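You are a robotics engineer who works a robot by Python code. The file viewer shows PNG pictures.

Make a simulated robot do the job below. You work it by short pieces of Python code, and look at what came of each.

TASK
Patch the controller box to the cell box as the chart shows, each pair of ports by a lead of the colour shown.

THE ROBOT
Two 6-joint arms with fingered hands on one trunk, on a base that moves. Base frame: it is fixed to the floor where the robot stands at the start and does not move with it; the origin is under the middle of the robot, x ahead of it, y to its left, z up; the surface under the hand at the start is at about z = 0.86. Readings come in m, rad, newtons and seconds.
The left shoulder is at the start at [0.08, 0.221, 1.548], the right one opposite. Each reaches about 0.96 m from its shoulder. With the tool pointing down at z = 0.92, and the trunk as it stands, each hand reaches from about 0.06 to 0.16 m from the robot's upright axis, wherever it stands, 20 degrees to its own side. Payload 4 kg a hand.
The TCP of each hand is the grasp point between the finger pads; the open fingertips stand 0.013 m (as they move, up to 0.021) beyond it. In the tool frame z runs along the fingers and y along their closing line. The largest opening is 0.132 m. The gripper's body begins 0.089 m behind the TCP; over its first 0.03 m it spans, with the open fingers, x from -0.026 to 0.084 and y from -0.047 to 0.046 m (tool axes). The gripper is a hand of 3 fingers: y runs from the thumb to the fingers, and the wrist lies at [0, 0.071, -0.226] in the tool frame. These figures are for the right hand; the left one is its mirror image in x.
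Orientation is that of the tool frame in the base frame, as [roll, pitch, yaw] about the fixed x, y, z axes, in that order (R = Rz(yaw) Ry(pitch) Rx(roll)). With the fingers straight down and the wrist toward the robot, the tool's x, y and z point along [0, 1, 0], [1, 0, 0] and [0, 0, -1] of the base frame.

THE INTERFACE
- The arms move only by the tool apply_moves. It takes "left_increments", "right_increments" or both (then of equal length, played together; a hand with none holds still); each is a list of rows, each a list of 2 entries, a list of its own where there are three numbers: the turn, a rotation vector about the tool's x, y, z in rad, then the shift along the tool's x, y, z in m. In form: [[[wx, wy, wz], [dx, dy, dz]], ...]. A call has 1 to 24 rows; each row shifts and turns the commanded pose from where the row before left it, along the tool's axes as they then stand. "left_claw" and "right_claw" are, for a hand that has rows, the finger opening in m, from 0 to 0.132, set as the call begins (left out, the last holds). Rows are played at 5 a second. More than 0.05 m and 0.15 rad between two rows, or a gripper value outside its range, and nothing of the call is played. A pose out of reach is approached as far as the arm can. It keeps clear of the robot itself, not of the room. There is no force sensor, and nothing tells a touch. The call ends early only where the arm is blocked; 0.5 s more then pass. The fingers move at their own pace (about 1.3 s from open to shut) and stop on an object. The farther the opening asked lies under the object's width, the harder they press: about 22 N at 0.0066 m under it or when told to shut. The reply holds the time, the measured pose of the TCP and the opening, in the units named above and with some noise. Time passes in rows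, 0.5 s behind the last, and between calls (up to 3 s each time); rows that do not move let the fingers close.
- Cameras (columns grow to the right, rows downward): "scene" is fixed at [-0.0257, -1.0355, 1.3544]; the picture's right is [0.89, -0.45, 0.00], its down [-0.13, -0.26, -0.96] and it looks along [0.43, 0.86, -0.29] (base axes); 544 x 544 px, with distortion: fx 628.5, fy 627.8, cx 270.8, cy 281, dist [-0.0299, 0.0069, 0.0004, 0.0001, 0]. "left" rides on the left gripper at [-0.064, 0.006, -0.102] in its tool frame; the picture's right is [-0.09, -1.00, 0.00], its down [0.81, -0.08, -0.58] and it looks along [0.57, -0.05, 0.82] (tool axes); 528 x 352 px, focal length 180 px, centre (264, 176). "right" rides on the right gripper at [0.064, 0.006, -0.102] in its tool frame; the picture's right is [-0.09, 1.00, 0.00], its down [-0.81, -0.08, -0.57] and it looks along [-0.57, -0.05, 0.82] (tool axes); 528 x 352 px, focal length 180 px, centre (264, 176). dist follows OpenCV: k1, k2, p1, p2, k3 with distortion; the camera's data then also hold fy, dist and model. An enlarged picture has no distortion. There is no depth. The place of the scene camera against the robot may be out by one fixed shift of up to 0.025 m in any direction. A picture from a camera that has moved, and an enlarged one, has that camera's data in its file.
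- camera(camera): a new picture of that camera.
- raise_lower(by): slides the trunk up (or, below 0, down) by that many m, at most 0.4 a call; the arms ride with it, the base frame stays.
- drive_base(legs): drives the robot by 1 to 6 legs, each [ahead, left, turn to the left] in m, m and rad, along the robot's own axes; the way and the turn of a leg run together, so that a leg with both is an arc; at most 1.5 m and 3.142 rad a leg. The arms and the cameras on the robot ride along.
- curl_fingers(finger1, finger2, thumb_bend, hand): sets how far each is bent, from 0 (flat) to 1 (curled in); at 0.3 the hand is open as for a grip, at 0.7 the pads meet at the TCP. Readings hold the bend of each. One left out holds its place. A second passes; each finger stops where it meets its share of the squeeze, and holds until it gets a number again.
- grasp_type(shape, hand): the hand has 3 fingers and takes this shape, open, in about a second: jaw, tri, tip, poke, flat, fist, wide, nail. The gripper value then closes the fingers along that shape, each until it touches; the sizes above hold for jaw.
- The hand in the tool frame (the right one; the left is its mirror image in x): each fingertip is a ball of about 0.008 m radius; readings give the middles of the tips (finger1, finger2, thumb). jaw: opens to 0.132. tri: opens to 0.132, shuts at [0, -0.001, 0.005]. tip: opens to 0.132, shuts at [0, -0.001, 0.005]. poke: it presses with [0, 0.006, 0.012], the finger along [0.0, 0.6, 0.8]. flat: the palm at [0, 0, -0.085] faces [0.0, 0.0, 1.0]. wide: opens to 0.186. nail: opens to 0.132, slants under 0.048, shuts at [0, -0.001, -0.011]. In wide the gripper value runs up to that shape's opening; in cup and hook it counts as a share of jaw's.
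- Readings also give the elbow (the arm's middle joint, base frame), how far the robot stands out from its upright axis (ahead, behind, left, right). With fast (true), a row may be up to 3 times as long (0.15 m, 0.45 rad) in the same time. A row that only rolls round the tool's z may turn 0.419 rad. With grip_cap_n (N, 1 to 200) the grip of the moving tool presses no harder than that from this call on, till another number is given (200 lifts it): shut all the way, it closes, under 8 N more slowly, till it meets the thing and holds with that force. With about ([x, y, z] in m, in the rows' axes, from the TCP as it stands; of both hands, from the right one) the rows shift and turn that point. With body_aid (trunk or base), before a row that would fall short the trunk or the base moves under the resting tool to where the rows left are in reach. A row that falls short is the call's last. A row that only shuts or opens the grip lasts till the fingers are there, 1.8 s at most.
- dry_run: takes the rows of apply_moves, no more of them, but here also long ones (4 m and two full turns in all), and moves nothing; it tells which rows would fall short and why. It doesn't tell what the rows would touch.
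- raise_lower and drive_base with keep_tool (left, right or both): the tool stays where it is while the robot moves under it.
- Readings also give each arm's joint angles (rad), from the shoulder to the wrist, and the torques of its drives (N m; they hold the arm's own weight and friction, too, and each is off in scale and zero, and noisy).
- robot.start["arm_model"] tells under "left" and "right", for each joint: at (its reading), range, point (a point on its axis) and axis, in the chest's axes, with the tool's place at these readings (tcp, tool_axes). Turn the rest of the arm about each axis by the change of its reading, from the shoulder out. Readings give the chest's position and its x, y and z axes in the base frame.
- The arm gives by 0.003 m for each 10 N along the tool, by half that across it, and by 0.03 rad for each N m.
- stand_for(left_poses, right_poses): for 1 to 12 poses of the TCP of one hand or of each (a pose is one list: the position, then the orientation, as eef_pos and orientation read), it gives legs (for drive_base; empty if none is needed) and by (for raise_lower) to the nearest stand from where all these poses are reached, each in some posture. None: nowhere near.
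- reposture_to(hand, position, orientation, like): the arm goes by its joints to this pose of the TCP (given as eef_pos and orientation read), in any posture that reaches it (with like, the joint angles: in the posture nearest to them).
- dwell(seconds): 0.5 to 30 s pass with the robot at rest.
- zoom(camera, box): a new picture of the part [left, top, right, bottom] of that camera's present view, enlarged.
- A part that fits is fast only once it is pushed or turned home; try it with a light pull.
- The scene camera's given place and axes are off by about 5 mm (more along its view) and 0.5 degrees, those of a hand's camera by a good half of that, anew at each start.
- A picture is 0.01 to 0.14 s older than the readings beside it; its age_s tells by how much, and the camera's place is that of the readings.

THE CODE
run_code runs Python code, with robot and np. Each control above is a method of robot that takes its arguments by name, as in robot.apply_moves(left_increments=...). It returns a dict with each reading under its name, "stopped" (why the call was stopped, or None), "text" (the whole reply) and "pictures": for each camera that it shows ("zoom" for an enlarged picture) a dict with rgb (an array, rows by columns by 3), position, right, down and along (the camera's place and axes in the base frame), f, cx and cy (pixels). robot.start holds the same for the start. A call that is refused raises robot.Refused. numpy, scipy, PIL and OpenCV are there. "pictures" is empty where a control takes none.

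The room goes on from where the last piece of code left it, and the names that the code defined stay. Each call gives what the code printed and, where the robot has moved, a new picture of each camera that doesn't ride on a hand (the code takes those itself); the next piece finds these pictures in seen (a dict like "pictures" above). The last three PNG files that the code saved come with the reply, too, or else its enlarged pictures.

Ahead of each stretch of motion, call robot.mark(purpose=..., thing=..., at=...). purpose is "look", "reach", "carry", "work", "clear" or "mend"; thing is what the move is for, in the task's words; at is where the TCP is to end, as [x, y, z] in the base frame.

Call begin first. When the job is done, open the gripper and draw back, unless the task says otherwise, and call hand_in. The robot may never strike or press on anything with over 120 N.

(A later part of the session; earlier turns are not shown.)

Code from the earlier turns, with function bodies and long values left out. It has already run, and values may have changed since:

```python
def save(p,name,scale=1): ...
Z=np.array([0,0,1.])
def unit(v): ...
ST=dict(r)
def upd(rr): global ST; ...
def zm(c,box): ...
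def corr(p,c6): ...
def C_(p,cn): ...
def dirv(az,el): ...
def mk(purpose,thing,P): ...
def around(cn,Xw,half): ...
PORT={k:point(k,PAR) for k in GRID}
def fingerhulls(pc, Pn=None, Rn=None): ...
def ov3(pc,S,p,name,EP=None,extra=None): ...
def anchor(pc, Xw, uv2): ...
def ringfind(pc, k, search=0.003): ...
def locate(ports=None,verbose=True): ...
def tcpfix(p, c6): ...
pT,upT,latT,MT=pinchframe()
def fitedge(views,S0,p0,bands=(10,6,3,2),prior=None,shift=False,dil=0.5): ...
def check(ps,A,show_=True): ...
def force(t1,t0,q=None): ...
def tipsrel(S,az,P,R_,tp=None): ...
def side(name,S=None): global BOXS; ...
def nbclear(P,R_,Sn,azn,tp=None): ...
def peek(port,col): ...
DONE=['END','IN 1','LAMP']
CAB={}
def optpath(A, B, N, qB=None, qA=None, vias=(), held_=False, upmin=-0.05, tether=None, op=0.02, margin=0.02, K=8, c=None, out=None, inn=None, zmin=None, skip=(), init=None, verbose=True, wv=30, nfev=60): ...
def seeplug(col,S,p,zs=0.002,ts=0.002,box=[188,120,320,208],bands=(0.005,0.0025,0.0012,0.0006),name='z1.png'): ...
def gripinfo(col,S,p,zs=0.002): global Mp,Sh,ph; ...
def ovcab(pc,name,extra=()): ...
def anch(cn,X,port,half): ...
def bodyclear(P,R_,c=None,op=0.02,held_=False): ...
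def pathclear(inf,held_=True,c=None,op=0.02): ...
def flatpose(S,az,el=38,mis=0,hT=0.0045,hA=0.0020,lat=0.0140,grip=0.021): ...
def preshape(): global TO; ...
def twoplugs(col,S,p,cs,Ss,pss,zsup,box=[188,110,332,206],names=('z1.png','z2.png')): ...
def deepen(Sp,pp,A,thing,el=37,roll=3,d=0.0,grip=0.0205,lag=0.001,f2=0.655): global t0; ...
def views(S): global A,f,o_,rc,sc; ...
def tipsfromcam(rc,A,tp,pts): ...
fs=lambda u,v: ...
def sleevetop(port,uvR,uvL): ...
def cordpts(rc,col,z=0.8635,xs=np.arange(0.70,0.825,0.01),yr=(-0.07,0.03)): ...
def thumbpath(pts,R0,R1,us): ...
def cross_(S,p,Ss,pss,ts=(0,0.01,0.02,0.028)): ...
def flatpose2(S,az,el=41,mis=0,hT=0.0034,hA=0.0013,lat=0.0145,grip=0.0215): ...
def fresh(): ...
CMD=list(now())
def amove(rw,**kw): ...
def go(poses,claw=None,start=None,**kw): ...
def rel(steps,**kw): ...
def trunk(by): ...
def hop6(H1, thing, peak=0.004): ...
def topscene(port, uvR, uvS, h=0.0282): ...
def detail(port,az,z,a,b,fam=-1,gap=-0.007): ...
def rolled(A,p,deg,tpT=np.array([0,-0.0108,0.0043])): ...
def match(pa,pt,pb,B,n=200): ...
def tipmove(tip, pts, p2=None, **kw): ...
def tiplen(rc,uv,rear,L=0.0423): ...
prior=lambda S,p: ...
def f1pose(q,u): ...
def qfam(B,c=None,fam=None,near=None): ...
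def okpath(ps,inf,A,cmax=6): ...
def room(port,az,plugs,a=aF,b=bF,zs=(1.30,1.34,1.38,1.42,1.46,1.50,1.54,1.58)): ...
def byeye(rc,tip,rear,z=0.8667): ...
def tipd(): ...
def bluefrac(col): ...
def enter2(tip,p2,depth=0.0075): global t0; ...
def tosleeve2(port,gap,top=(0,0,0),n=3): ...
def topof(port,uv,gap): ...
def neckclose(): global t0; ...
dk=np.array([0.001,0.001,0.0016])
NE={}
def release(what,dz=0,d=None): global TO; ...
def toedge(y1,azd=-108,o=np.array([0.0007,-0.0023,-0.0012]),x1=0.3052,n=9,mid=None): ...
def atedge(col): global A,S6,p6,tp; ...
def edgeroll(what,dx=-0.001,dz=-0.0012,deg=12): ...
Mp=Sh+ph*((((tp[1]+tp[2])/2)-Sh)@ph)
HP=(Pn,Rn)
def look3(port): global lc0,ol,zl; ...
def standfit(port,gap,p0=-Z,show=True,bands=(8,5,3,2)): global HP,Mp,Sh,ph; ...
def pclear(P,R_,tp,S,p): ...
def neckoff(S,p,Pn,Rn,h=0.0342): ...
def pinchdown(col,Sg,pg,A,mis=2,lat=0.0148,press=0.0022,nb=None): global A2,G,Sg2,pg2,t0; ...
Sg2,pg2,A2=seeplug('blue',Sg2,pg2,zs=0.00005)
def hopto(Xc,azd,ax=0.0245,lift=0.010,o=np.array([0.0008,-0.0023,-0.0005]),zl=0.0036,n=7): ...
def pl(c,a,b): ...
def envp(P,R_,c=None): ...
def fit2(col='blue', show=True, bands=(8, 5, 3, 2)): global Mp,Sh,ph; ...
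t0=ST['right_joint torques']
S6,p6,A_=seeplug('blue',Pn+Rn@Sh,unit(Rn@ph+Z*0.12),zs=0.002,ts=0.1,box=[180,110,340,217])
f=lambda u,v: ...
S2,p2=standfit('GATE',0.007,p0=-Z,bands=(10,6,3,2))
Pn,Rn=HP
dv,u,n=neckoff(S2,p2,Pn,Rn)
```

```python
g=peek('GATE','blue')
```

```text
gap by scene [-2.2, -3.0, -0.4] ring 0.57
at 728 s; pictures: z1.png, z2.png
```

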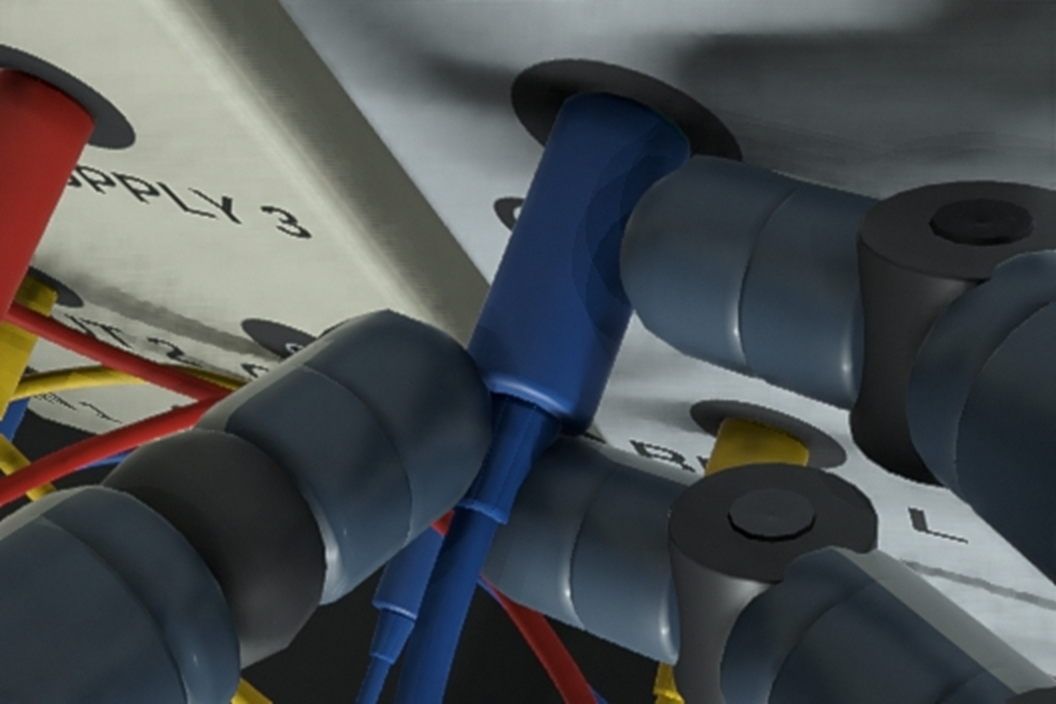

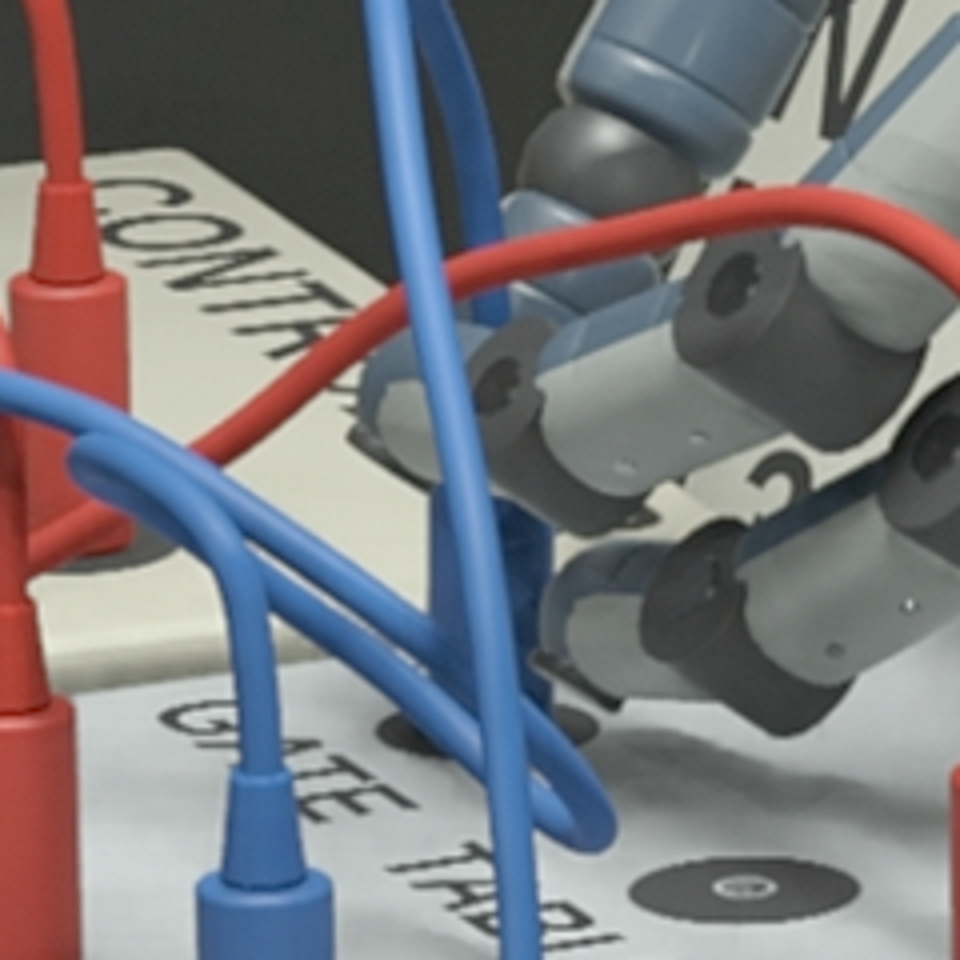

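```python
def gaphand(port,box=[200,100,332,188]):
    H=PORT[port];c6,zw=locate(verbose=False);z_=zm('right',box);r0=corr(C_(z_,'right'),c6);Pn,Rn=tcpfix(z_,c6);fr=ringfind(r0,port,0.003);rc=anchor(r0,H,fr[0]);Pn=Pn+rc['position']-r0['position'];out=[]
    for g0 in(0.0,0.002):
        def prior(S,p): X=S+p*((H[2]-0.003-S[2])/p[2]);return np.r_[(X-H)[:2]/0.00005,p[:2]/0.02]
        S2,p2,EP,e,sh,pp=fitedge([(rc,fingerhulls(rc,Pn,Rn),1)],H+Z*g0,-Z,bands=(14,8,4,2),prior=prior);out.append((round((S2-H)[2]*1e3,1),np.round(p2[:2],3).tolist(),round(e,2)))
    ov3(pp[0],S2,p2,'z1.png',EP[0],extra=H);print('ring %.2f'%fr[1],out)
gaphand('GATE')
mk('work','blue plug in GATE (light pull)',CMD[0]+Z*0.011);rel([[0,0,0.004],[0,0,0.004],[0,0,0.003]]);print(force(ST['right_joint torques'],t0))
```

```text
ring 0.62 [(np.float64(-0.4), [0.011, 0.001], np.float64(0.22)), (np.float64(-0.4), [0.01, 0.002], np.float64(0.2))]
t 729.1 None moved [0.1029 0.3399 4.8731] asked [ 0.  0. 11.] to CMD [ 1.5  0.4 -0.7] [[0.0121, 0.0212, 0.0052], [-0.0114, 0.011, 0.0048], [0.0004, -0.0023, 0.0024]] [0.62, 0.69, 0.7]
[-0.7959 -2.98    1.2971]
at 729 s; pictures: scene, z1.png
```

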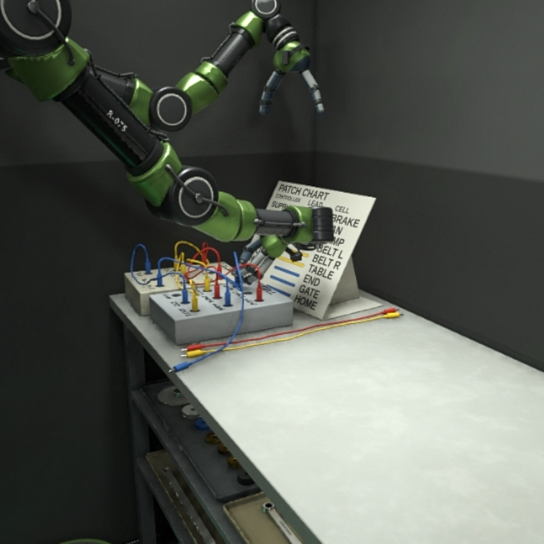

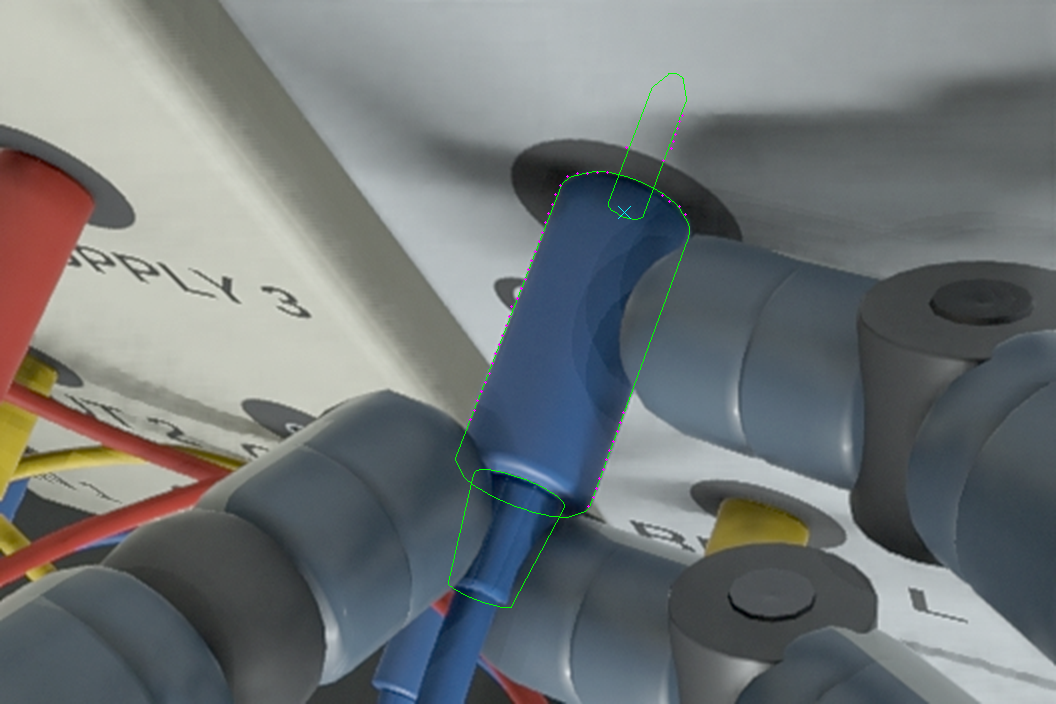

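```python
gaphand('GATE');scn=C_(around('scene',np.array([0.36,0.0,0.88]),60),'scene');save(scn,'z3.png',2)
```

```text
ring 0.74 [(np.float64(0.1), [0.03, 0.072], np.float64(0.38)), (np.float64(-0.2), [0.038, 0.071], np.float64(0.33))]
at 729 s; pictures: z1.png, z3.png
```

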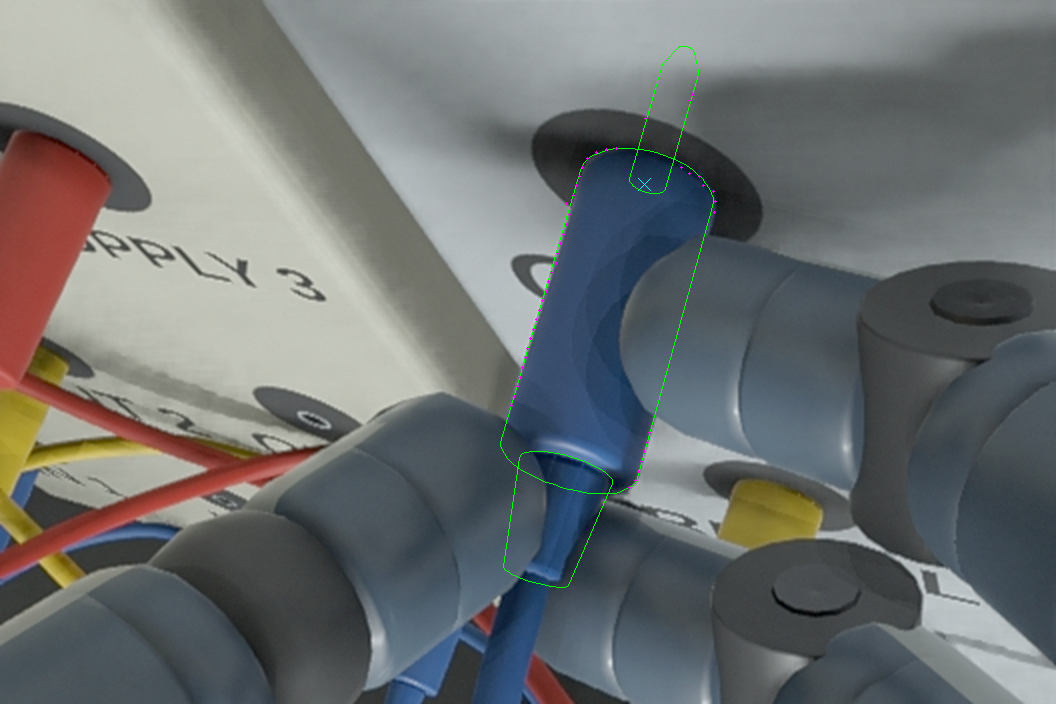

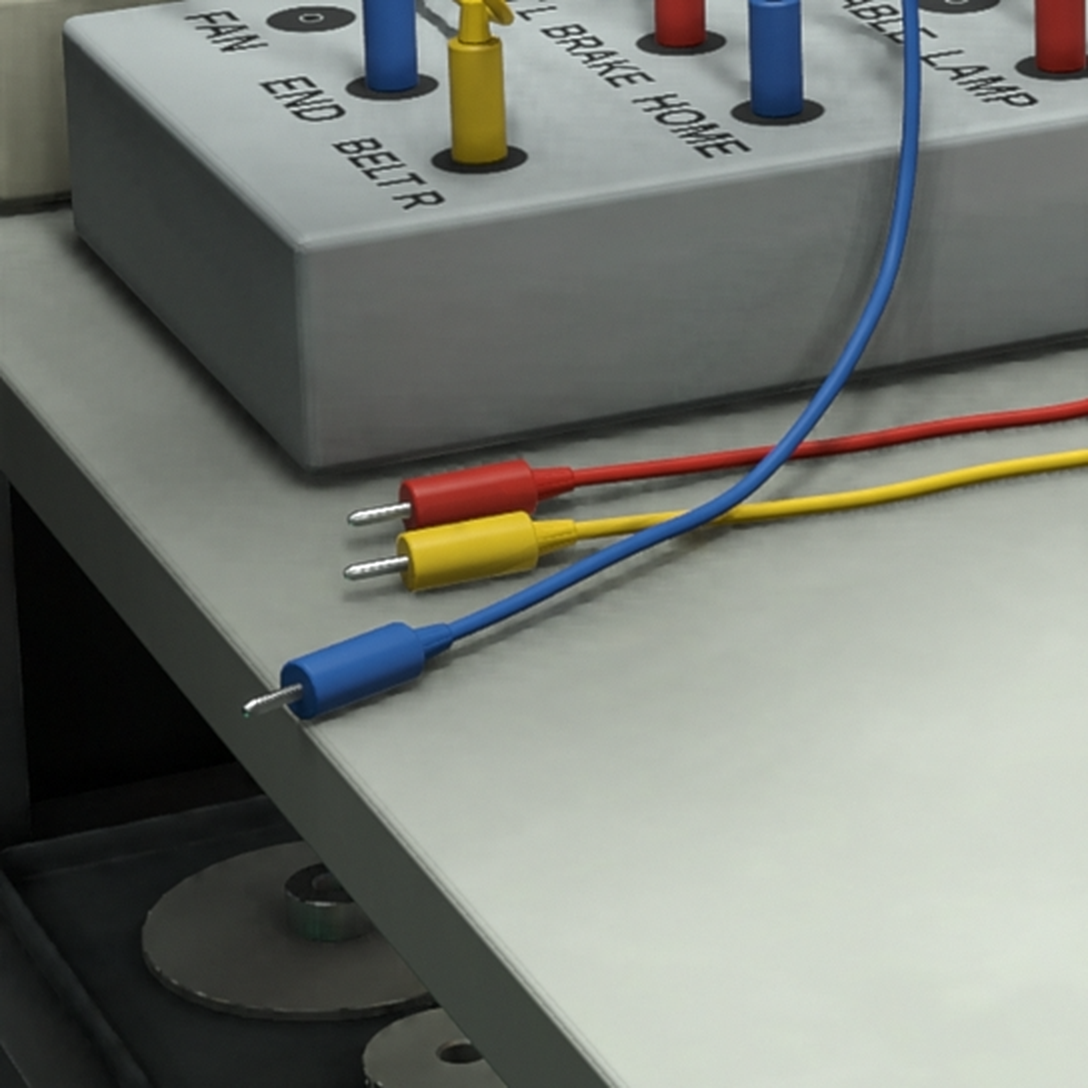

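```python
DONE.append('GATE');release('blue plug in GATE',1.54-ST['chest position'][2])
X=np.array([0.46,0.12,0.94]);sc=anch('scene',X,'TABLE',85);save(sc,'z1.png',2);lc=anch('left',X,'TABLE',70);save(lc,'z2.png',2)
for nm,t_,r_ in[('b2',(245,709),(452,632)),('y1',(344,574),(576,530)),('r0',(347,519),(574,477))]:
    S_,p_,L=byeye(scn,t_,r_,0.865);NE[nm]=(S_+dk,np.arctan2(p_[1],p_[0]));print(nm,np.round(S_+dk,4),round(np.degrees(NE[nm][1]),1),round(L,4))
Sn,azn=NE['b2']
for mis in(0,5,10):
    G=flatpose(Sn,azn+np.radians(mis),41,0,hT=0.0036,hA=0.0022,lat=0.0145,grip=0.0215);print(mis,nbclear(*G,*NE['y1'])[0],nbclear(*G,*NE['r0'])[0],bodyclear(*G))
```

```text
[[0.0121, 0.0212, 0.0052], [-0.0118, 0.02, 0.0055], [0.0015, -0.0027, 0.0014]]
t 731.9 None moved [ 19.389  -24.0541  29.5437] asked [ 20.1343 -21.2238  30.0668] to CMD [ 0.4 -2.  -2.4] [[0.0121, 0.0212, 0.0052], [-0.012, 0.0204, 0.005], [-0.0004, -0.0087, 0.0044]] [0.62, 0.62, 0.7]
733.6 None [0.0067, 0.1703, 1.54] to CMD [ 0.7 -2.3 -0.5] [[0.0121, 0.0212, 0.0052], [-0.012, 0.0204, 0.005], [-0.0002, -0.0119, 0.0036]]
scene ring 1.0
left ring 1.0
b2 [ 0.3023 -0.0139  0.8666] -161.0 0.0529
y1 [0.3431 0.038  0.8666] -179.9 0.0525
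r0 [0.3536 0.0666 0.8666] -179.9 0.0526
0 19.0 39.7 ([-0.41, 0.08, 0.0, 1.23, -0.64, -1.79, -2.26], 0.22, {'table': 0, 'cell': 39, 'plugs': 14, 'cables': 29})
5 20.8 40.9 ([-0.45, 0.06, 0.0, 1.25, -0.66, -1.76, -2.3], 0.25, {'table': 0, 'cell': 33, 'plugs': 11, 'cables': 20})
10 22.8 42.9 ([-0.49, 0.04, 0.0, 1.27, -0.68, -1.73, -2.34], 0.27, {'table': 0, 'cell': 27, 'plugs': 3, 'cables': 10})
at 734 s; pictures: scene, z1.png, z2.png
```

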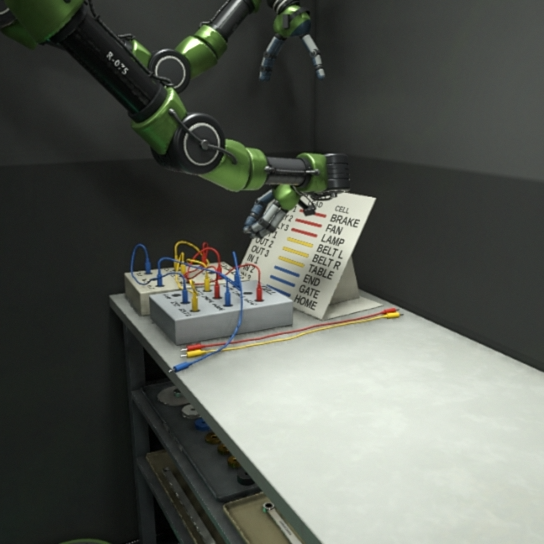

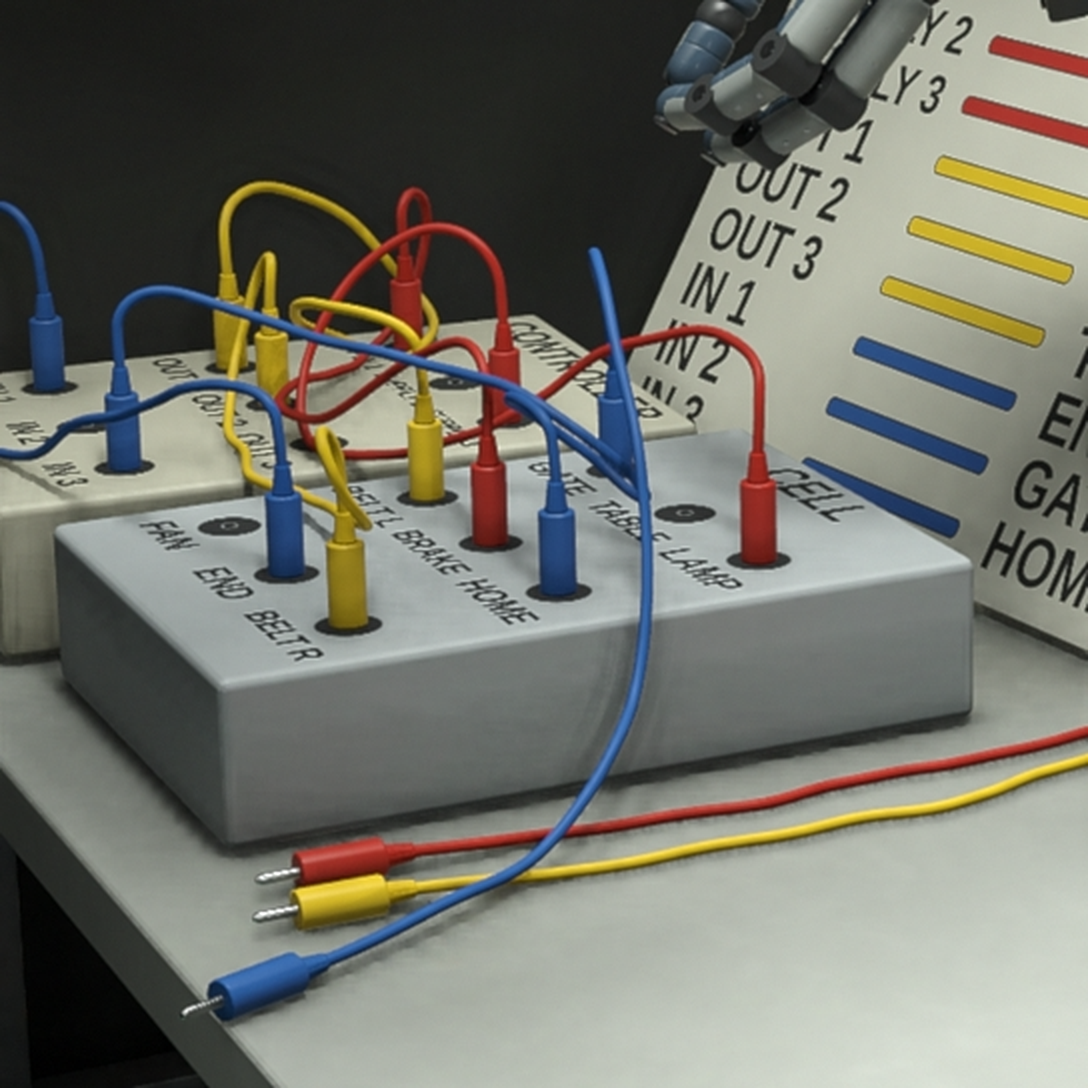

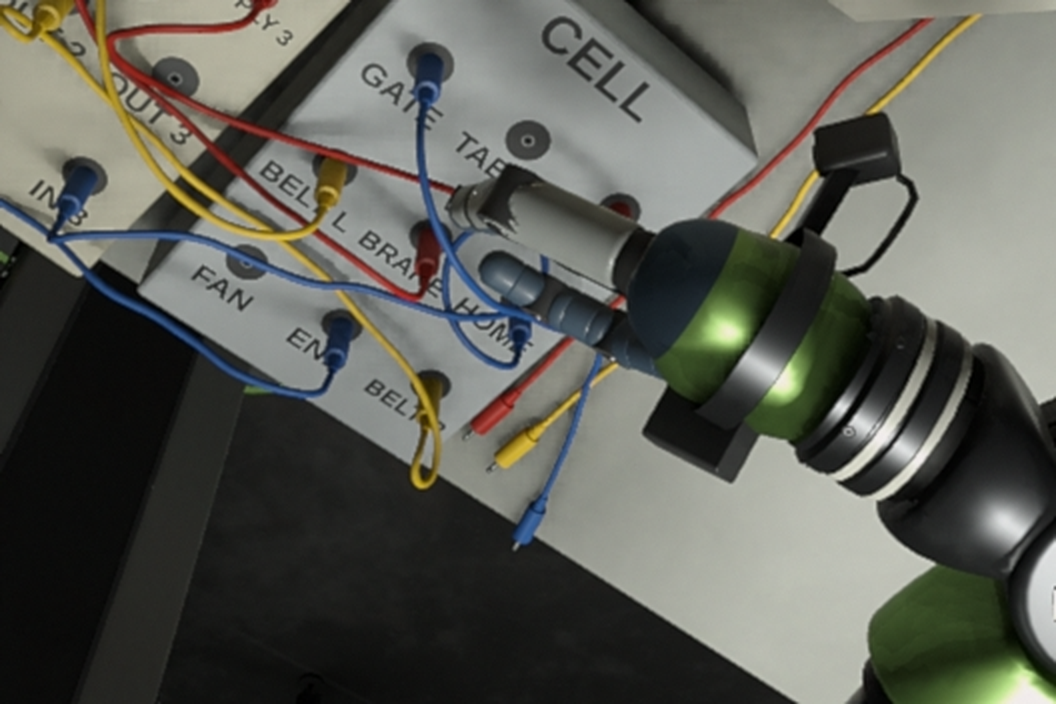

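```python
CAB['b2']=np.array([[0.5435,0.253,0.96],[0.537,0.24,0.99],[0.522,0.21,1.005],[0.507,0.175,0.995],[0.495,0.14,0.972],[0.478,0.10,0.935],[0.455,0.07,0.895],[0.43,0.045,0.875]]);ovcab(sc,'z1.png')
G=flatpose(Sn,azn,41,0,hT=0.0036,hA=0.0022,lat=0.0145,grip=0.0215);A=tuple(CMD);B=(G[0]+[0,-0.001,0.020],G[1]);qB=qfam(B,fam=-1);print(qB,ST['right_joint angles'])
ps,inf=optpath(A,B,24,wlim=0.3,qlim=0.35,qB=qB,inn=(-Z,0.03),margin=0.05);print(np.round([p+R_@MT for p,R_ in ps][::2],3).tolist());pathclear(inf,False);print(np.round(inf['Q'][::4],2));ok=okpath(ps,inf,A,10)
```

```text
[-0.4062  0.056   0.      1.3197 -0.6501 -1.8365 -2.3003] [-0.185, 0.677, 0.0, 0.782, 1.295, -1.614, 2.112]
{'cost': 1.33, 'pen': {'len': 0.08, 'rot': 0.57, 'q': 0.26, 'acc': 0.1, 'qacc': 0.3}, 'clear': {'table': 0.032}, 'wmax': 0.257, 'vmax': 0.031}
[[0.562, 0.231, 1.066], [0.57, 0.214, 1.058], [0.573, 0.191, 1.05], [0.566, 0.161, 1.048], [0.546, 0.126, 1.047], [0.512, 0.092, 1.039], [0.468, 0.062, 1.021], [0.42, 0.037, 0.996], [0.375, 0.015, 0.966], [0.339, -0.002, 0.937], [0.324, -0.009, 0.913], [0.324, -0.009, 0.891]]
table [99, 99, 99, 99, 99, 99, 99, 99, 99, 99, 99, 99, 99, 99, 99, 99, 99, 91, 78, 65, 54, 44, 32, 23, 20]
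[[-0.18  0.69  0.    0.74  1.3  -1.61  2.1 ]
 [-0.18  0.49  0.    1.21  1.14 -1.76  1.55]
 [-0.13  0.15  0.    1.73  0.82 -1.86  0.65]
 [-0.03 -0.13  0.    1.99  0.35 -1.86 -0.4 ]
 [-0.03 -0.22  0.    2.03 -0.12 -1.86 -1.37]
 [-0.21 -0.14  0.    1.78 -0.46 -1.86 -2.04]
 [-0.41  0.06  0.    1.32 -0.65 -1.84 -2.3 ]]
right 24 rows; far: [] min margin 0.14 max step 0.26 end q [-0.41  0.06  0.    1.32 -0.65 -1.84 -2.3 ]
right clear {'table': (0.02, 23, 2), 'back': (0.179, 0, 10), 'left': (0.259, 0, 2), 'cell': (0.054, 23, 7), 'ctrl': (0.143, 0, 0), 'chart': (0.097, 0, 8)}
every row is in reach
at 734 s; pictures: scene, z1.png
```

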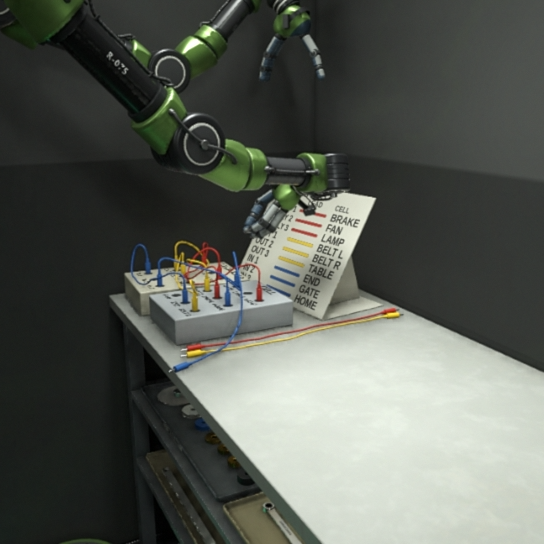

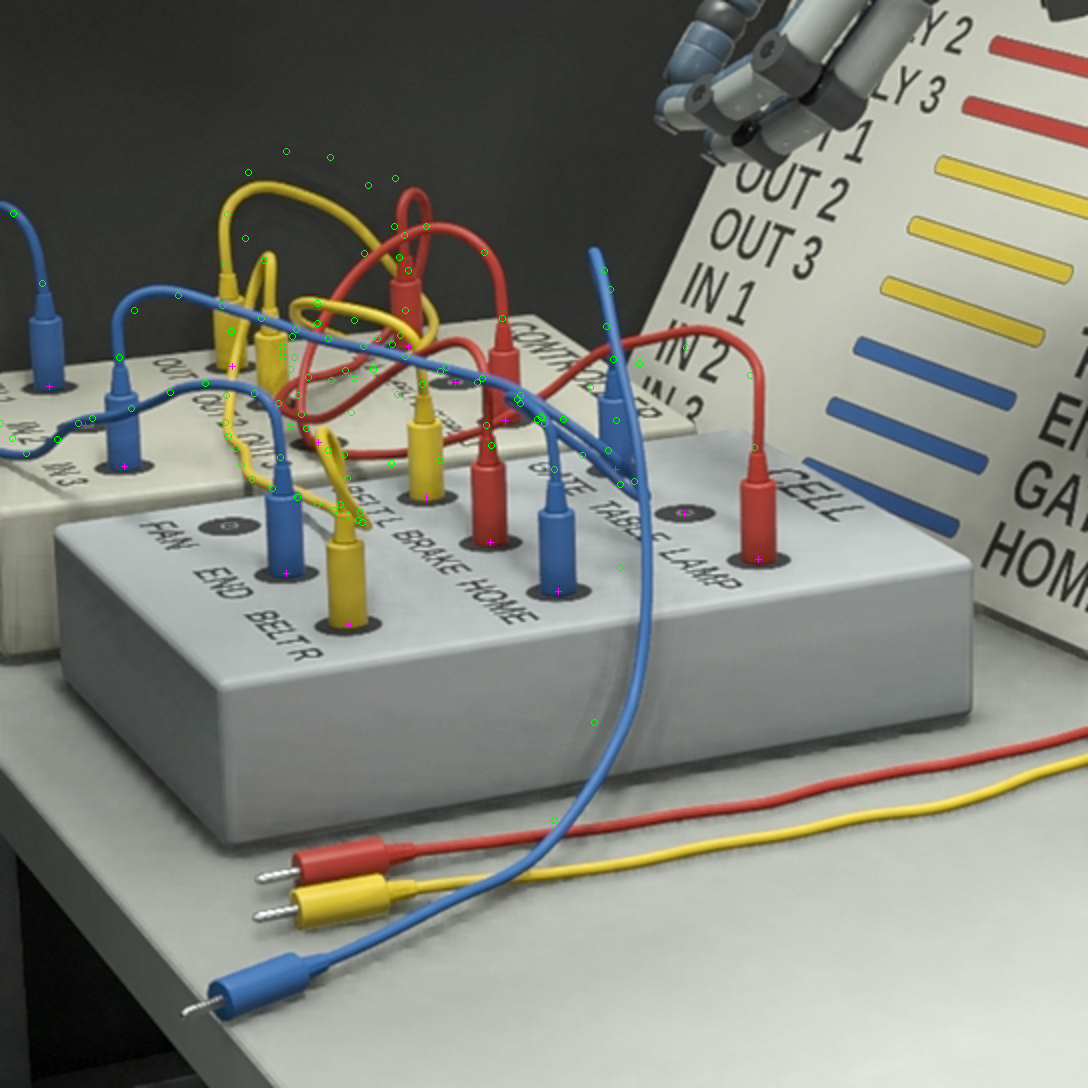

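```python
if ok:
    mk('reach','third blue lead, second plug',G[0]);go(ps,fast=True,grip_cap_n=15);print(ST['right_joint angles'],ST['right_fingertips'])
```

```text
t 739.6 err [-0.1 -2.3 -1.4] to CMD [-0.1 -2.3 -1.4] [ 0.001 -0.004 -0.003] cz 1.541
[-0.41, 0.054, 0.0, 1.328, -0.648, -1.841, -2.297] [[0.0121, 0.0212, 0.0052], [-0.012, 0.0204, 0.005], [-0.0002, -0.0119, 0.0036]]
at 740 s; pictures: scene
```

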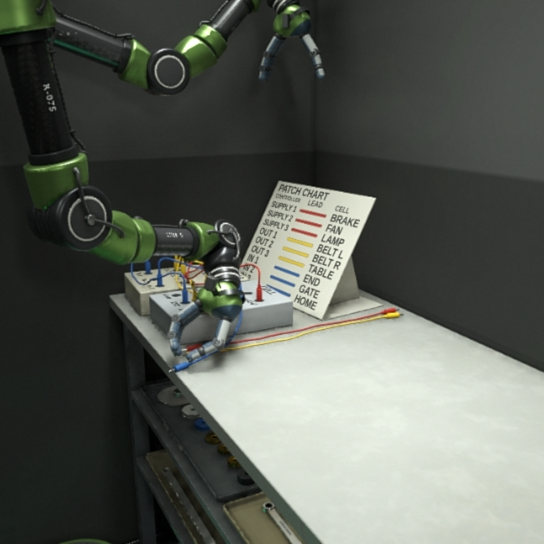

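```python
z_=zm('right',[150,60,380,213]);rc=C_(z_,'right');save(z_,'z3.png',2)
Sg,pg,A=seeplug('blue',np.r_[Sn[:2],0.8667],dirv(azn,0),zs=0.00005);azg=np.arctan2(pg[1],pg[0]);print(tipsrel(Sg,azg,*A).tolist(),(A[0]-CMD[0])*1e3)
```

```text
S [ 0.3001 -0.0135  0.8667] az -160.7 tilt 0.1 misfit [0.092] shift [] bleed [-0.]
[[5.7, -3.8, 39.5], [19.0, -14.7, 22.7], [23.5, 18.9, 21.8]] [ 0.8103 -1.7315 -1.7807]
at 740 s; pictures: z3.png, z1.png
```

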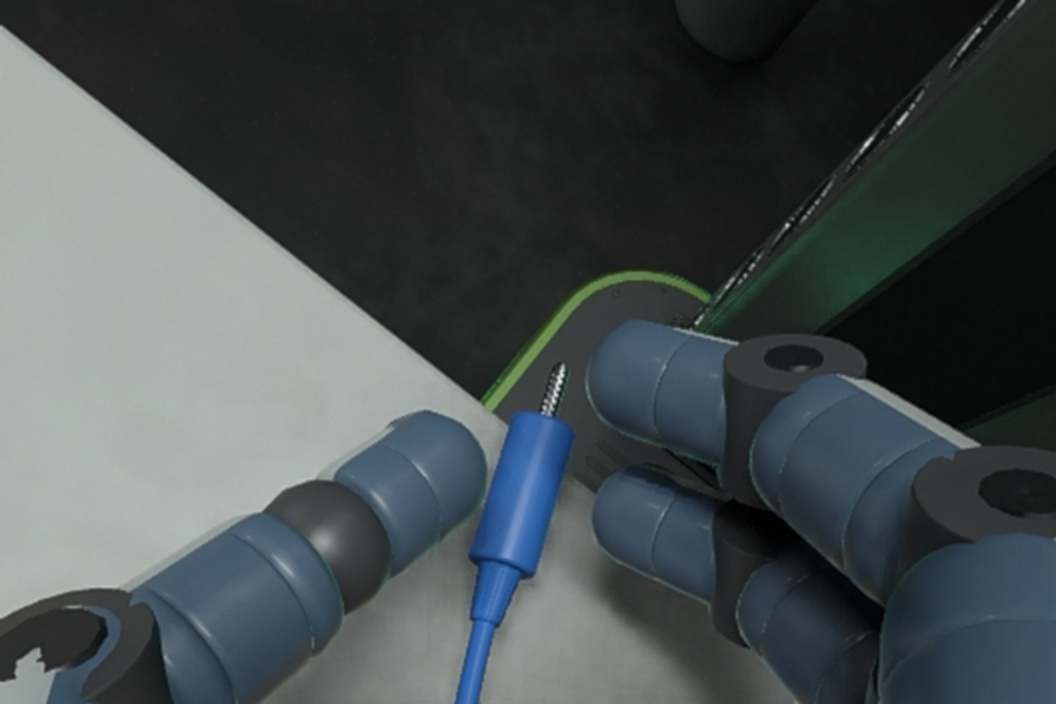

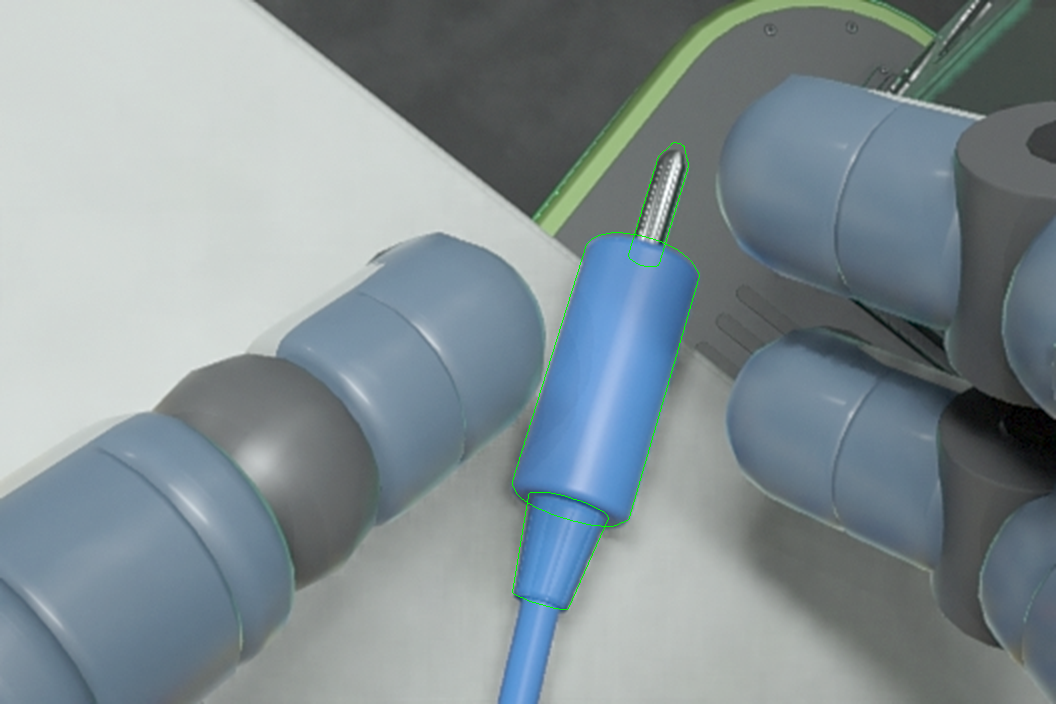

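```python
tr=pinchdown('blue',Sg,pg,A,mis=1,nb=NE['y1'],press=0.0015)
```

```text
neighbour [20.8, 46.1]
t 741.0 err [ 0.1 -0.2  2. ] to CMD [ 1.  -1.9  0.2] [-0.001 -0.005 -0.002] cz 1.5411
[-0.4595  1.3384 -5.2774] [[0.0121, 0.0212, 0.0052], [-0.012, 0.0204, 0.005], [0.0003, -0.0104, 0.0036]]
S [ 0.2997 -0.0132  0.8667] az -160.6 tilt 0.1 misfit [0.103] shift [] bleed [-0.1]
[[3.8, -7.4, 20.3], [17.6, -17.9, 3.6], [22.6, 14.9, 3.3]] [-0.1425  0.502  -1.1038]
at 741 s; pictures: scene, z1.png
```

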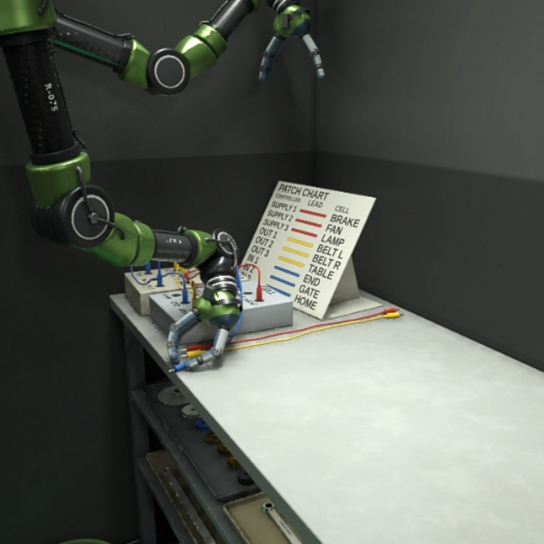

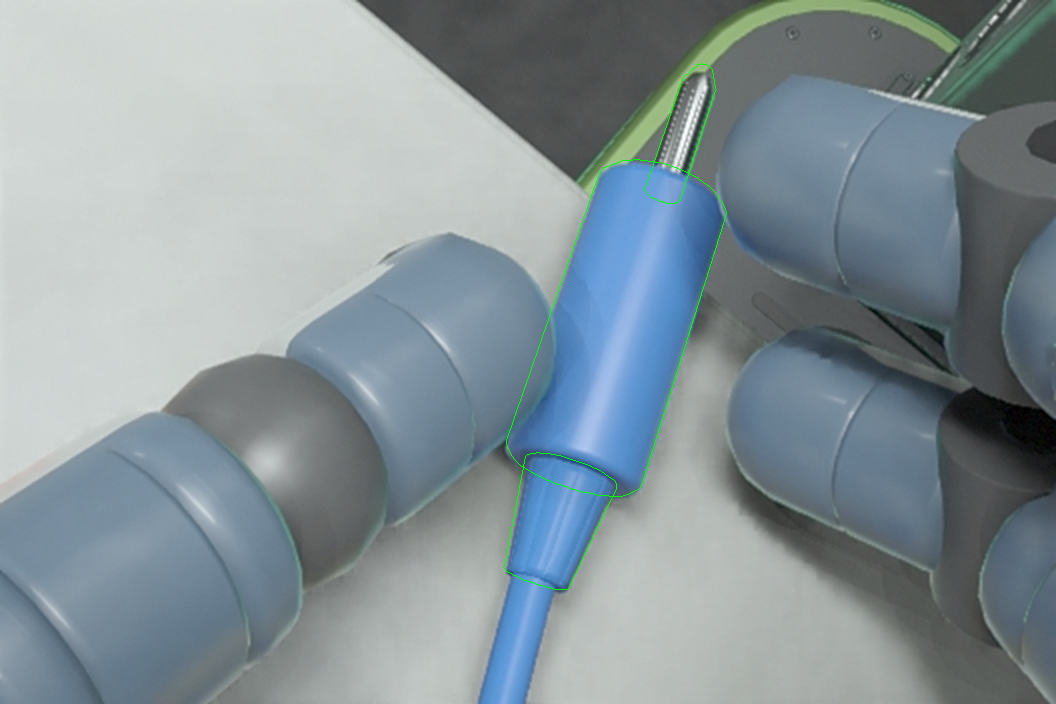

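```python
r=upd(robot.curl_fingers(finger2=0.73,hand='right'));print(r['right_bend'],r['right_fingertips'])
```

```text
[0.62, 0.7, 0.69] [[0.0121, 0.0212, 0.0052], [-0.012, 0.009, 0.0043], [0.0004, -0.0125, 0.0053]]
at 742 s; pictures: scene
```

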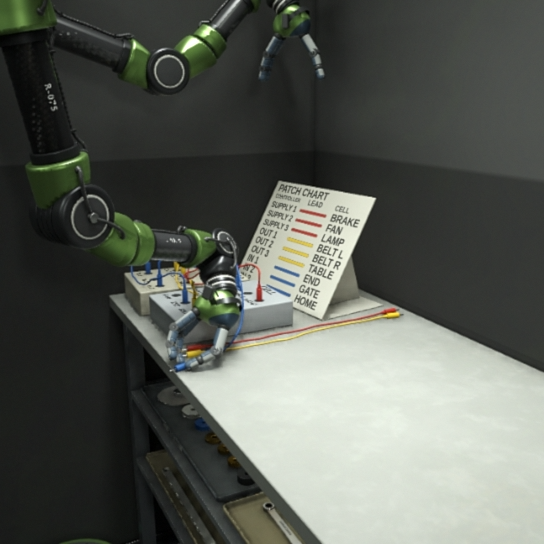

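```python
Sg3,pg3,A3=gripinfo('blue',Sg2,pg2,zs=0.00005);tp=np.array(ST['right_fingertips']);print(tipsrel(Sg3,np.arctan2(pg3[1],pg3[0]),*A3,tp=tp).tolist(),force(ST['right_joint torques'],t0),(A3[0]-CMD[0])*1e3)
own=CAB.pop('b2');ps=toedge(-0.034,azd=-118,o=np.array([0.0007,-0.002,-0.0022]),n=7);print(np.round([p+R_@Mp for p,R_ in ps],4).tolist(),CMD[0]+CMD[1]@Mp)
```

```text
S [ 0.3014 -0.0139  0.8667] az -163.5 tilt 0.3 misfit [0.134] shift [] bleed [0.1]
tips [[0.0121, 0.0212, 0.0052], [-0.012, 0.009, 0.0043], [0.0004, -0.0125, 0.0053]] d,grip,angle [ 2.8 21.2 41.7] axial A-T -1.2 tip distance 24.8
[[2.3, -9.7, 22.0], [20.6, -11.1, 2.2], [21.8, 13.7, 3.3]] [ 1.0392 -1.1456 -9.0239] [ 0.8216 -0.1843  0.3246]
lift 2.9 ([-0.69, -0.21, 0.0, 1.53, -0.8, -1.45, -2.66], 0.34, {'table': 2, 'cell': 21, 'plugs': 34, 'cables': 38}) ([-0.8, -0.21, 0.0, 1.46, -0.98, -1.49, -2.45], 0.51, {'table': 2, 'cell': 13}) 0.14121960435481234
[[0.3204, -0.01, 0.8689], [0.319, -0.0133, 0.8701], [0.3168, -0.0173, 0.8701], [0.3137, -0.0217, 0.8701], [0.3103, -0.0258, 0.8701], [0.3071, -0.0294, 0.8701], [0.3045, -0.032, 0.8694], [0.3045, -0.032, 0.8684]] [ 0.3208 -0.0077  0.8662]
at 742 s; pictures: z1.png
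```

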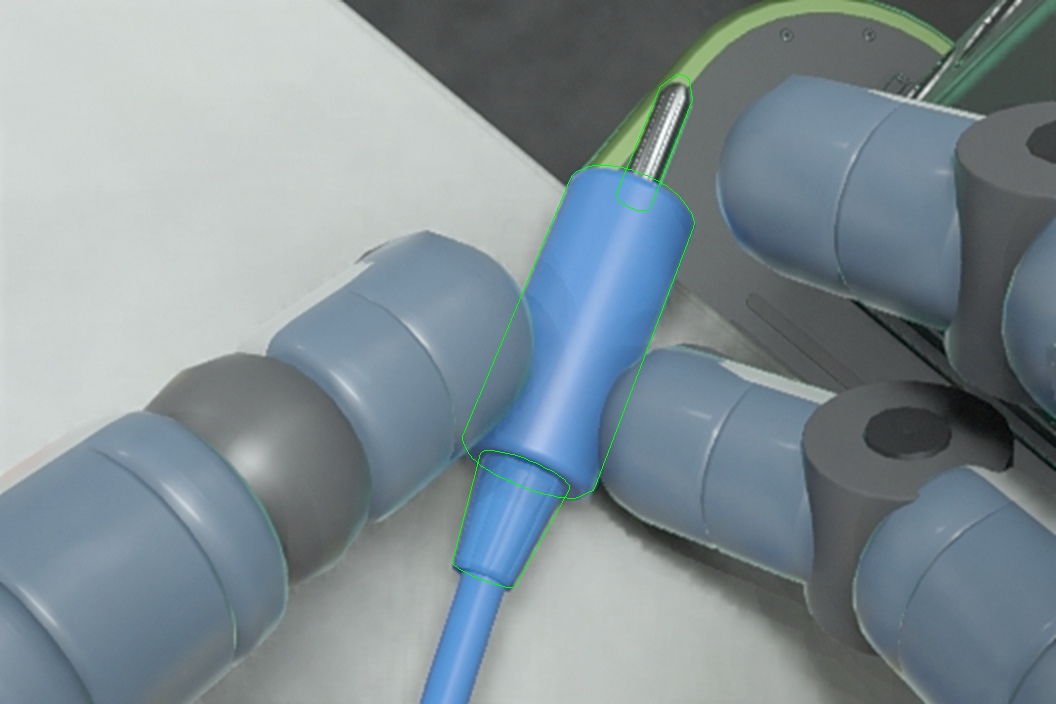

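```python
ps=toedge(-0.034,azd=-116,o=np.array([0.0007,-0.002,-0.0027]),x1=0.3058,n=7)
if check(ps,tuple(CMD)):
    mk('carry','third blue lead, second plug (to the table edge for a deeper grip)',ps[-1][0]);go(ps);print(ST['right_fingertips'])
```

```text
lift 3.4 ([-0.7, -0.22, 0.0, 1.54, -0.8, -1.44, -2.68], 0.32, {'table': 2, 'cell': 20, 'plugs': 38}) ([-0.81, -0.22, 0.0, 1.48, -0.98, -1.47, -2.46], 0.53, {'table': 2, 'cell': 12}) 0.1474473530525681
right 8 rows; far: [] min margin 0.25 max step 0.07 end q [-0.7  -0.22  0.    1.54 -0.8  -1.44 -2.68]
right clear {'table': (0.003, 7, 2), 'back': (0.427, 0, 10), 'left': (0.323, 4, 10), 'cell': (0.021, 7, 6), 'ctrl': (0.152, 4, 10), 'chart': (0.25, 0, 6)}
every row is in reach
t 744.5 err [ 2.2 -2.3 -0.9] to CMD [ 2.2 -2.3 -0.9] [ 0.005 -0.005  0.002] cz 1.541
[[0.0121, 0.0212, 0.0052], [-0.012, 0.009, 0.0043], [-0.0001, -0.0112, 0.0048]]
at 744 s; pictures: scene
```

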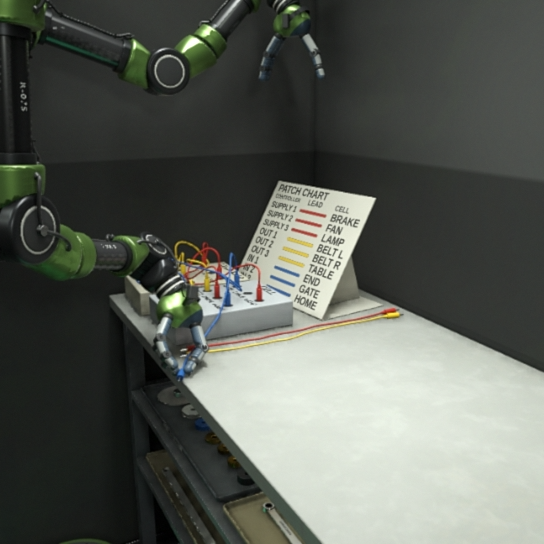

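```python
atedge('blue')
```

```text
S [ 0.2961 -0.0531  0.8673] az -117.5 tilt 1.1 misfit [0.126] shift [] bleed [0.1]
[[0.2892, -0.0469, 0.8898], [0.2959, -0.0297, 0.87], [0.3174, -0.0388, 0.8715]] pinch [ 0.3058 -0.0344  0.8669] [ 0.9862 -4.6223 -3.6035] [ 0.9943 -2.1314 -1.2318]
edge x 0.30128030060634814
at 744 s; pictures: z1.png, z2.png
```

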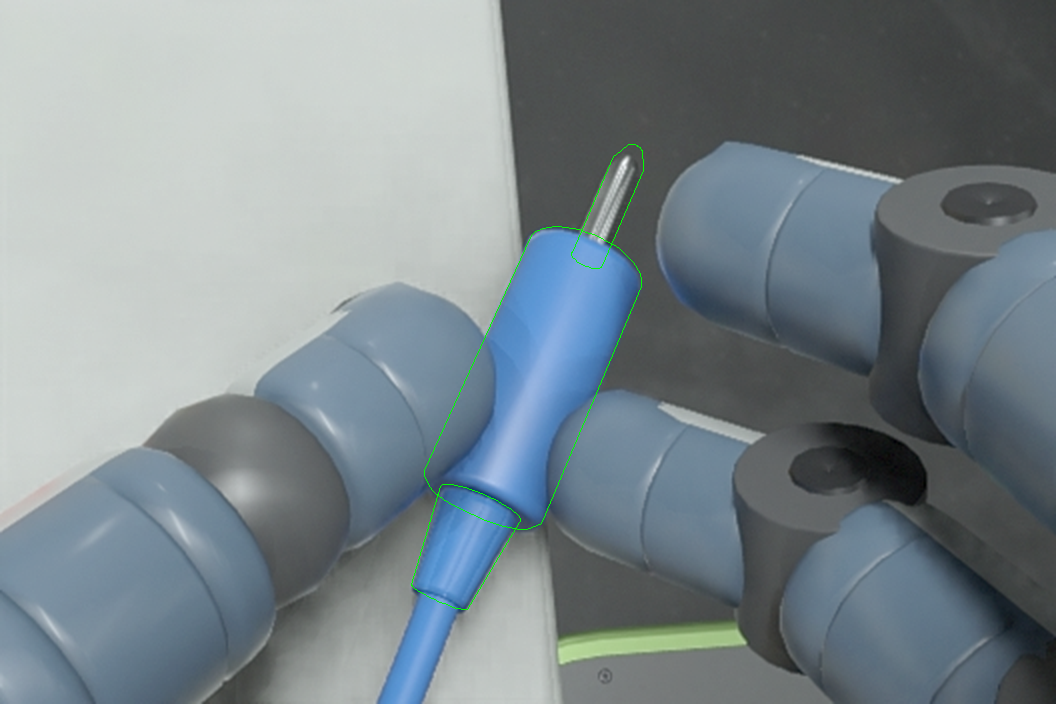

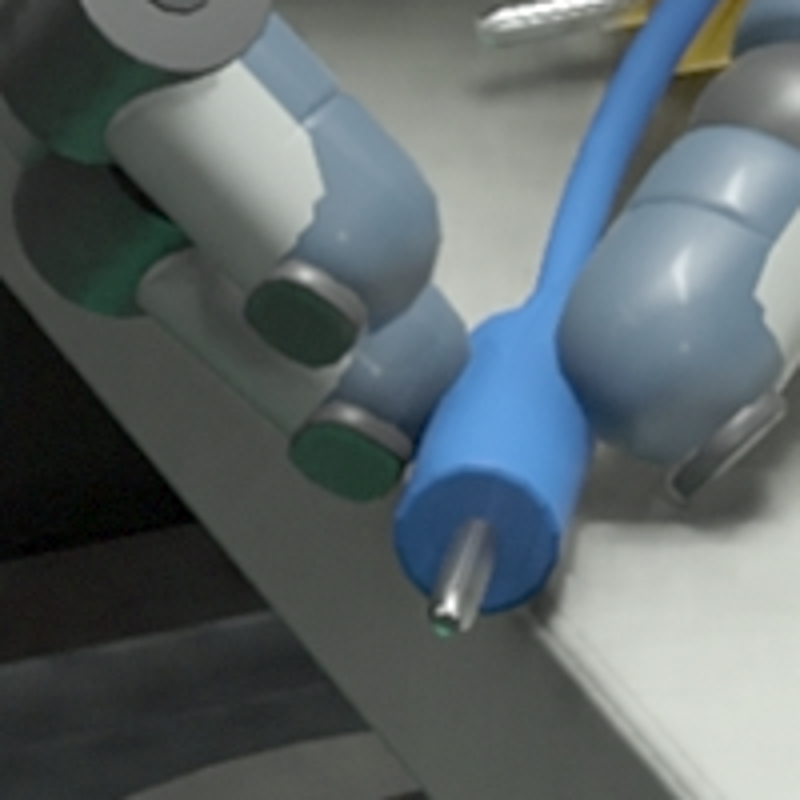

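```python
edgeroll('third blue lead, second plug',dx=-0.0008,dz=-0.002,deg=13)
```

```text
[[0.0121, 0.0212, 0.0052], [-0.012, 0.0101, 0.0048], [-0.0001, -0.0112, 0.0048]] [0.62, 0.69, 0.69]
t 747.4 err [-1.1  0.2 -0.2] to CMD [-1.1  0.2 -0.2] [ 0.003 -0.002  0.004] cz 1.5397
[[0.0121, 0.0212, 0.0052], [-0.0124, 0.011, 0.0055], [-0.001, -0.0115, 0.0049]]
at 747 s; pictures: scene
```

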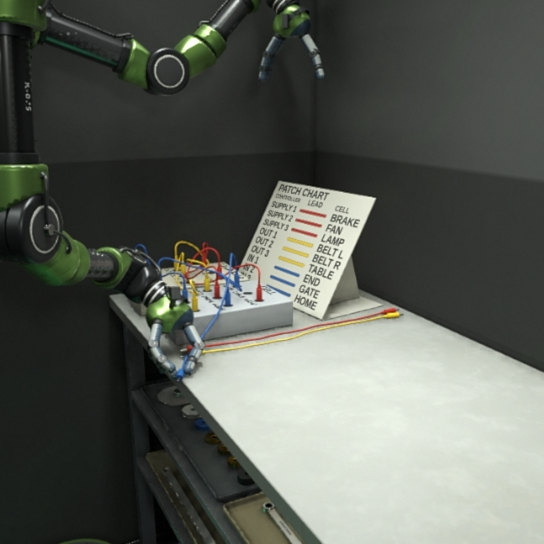

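```python
S7,p7,A=seeplug('blue',S6-[0.001,0,0.0005],unit(p6*[1,1,0]),zs=0.0003,ts=0.005,box=[188,110,332,206]);tp=np.array(ST['right_fingertips']);print(np.round(A[0]+tp@A[1].T,4).tolist(),S7-p7*0.021);zA=side('z2.png',S7+[0.0,0.012,0.004])
print(tipsrel(S7,np.arctan2(p7[1],p7[0]),*A,tp=tp).tolist())
```

```text
S [ 0.2956 -0.0539  0.8669] az -117.7 tilt 0.9 misfit [0.129] shift [] bleed [0.5]
[[0.2859, -0.0444, 0.8846], [0.2945, -0.03, 0.864], [0.3176, -0.0375, 0.8708]] [ 0.3054 -0.0353  0.8666]
[[3.9, -13.0, 17.7], [20.6, -12.1, -2.9], [24.7, 11.8, 3.9]]
at 747 s; pictures: z1.png, z2.png
```

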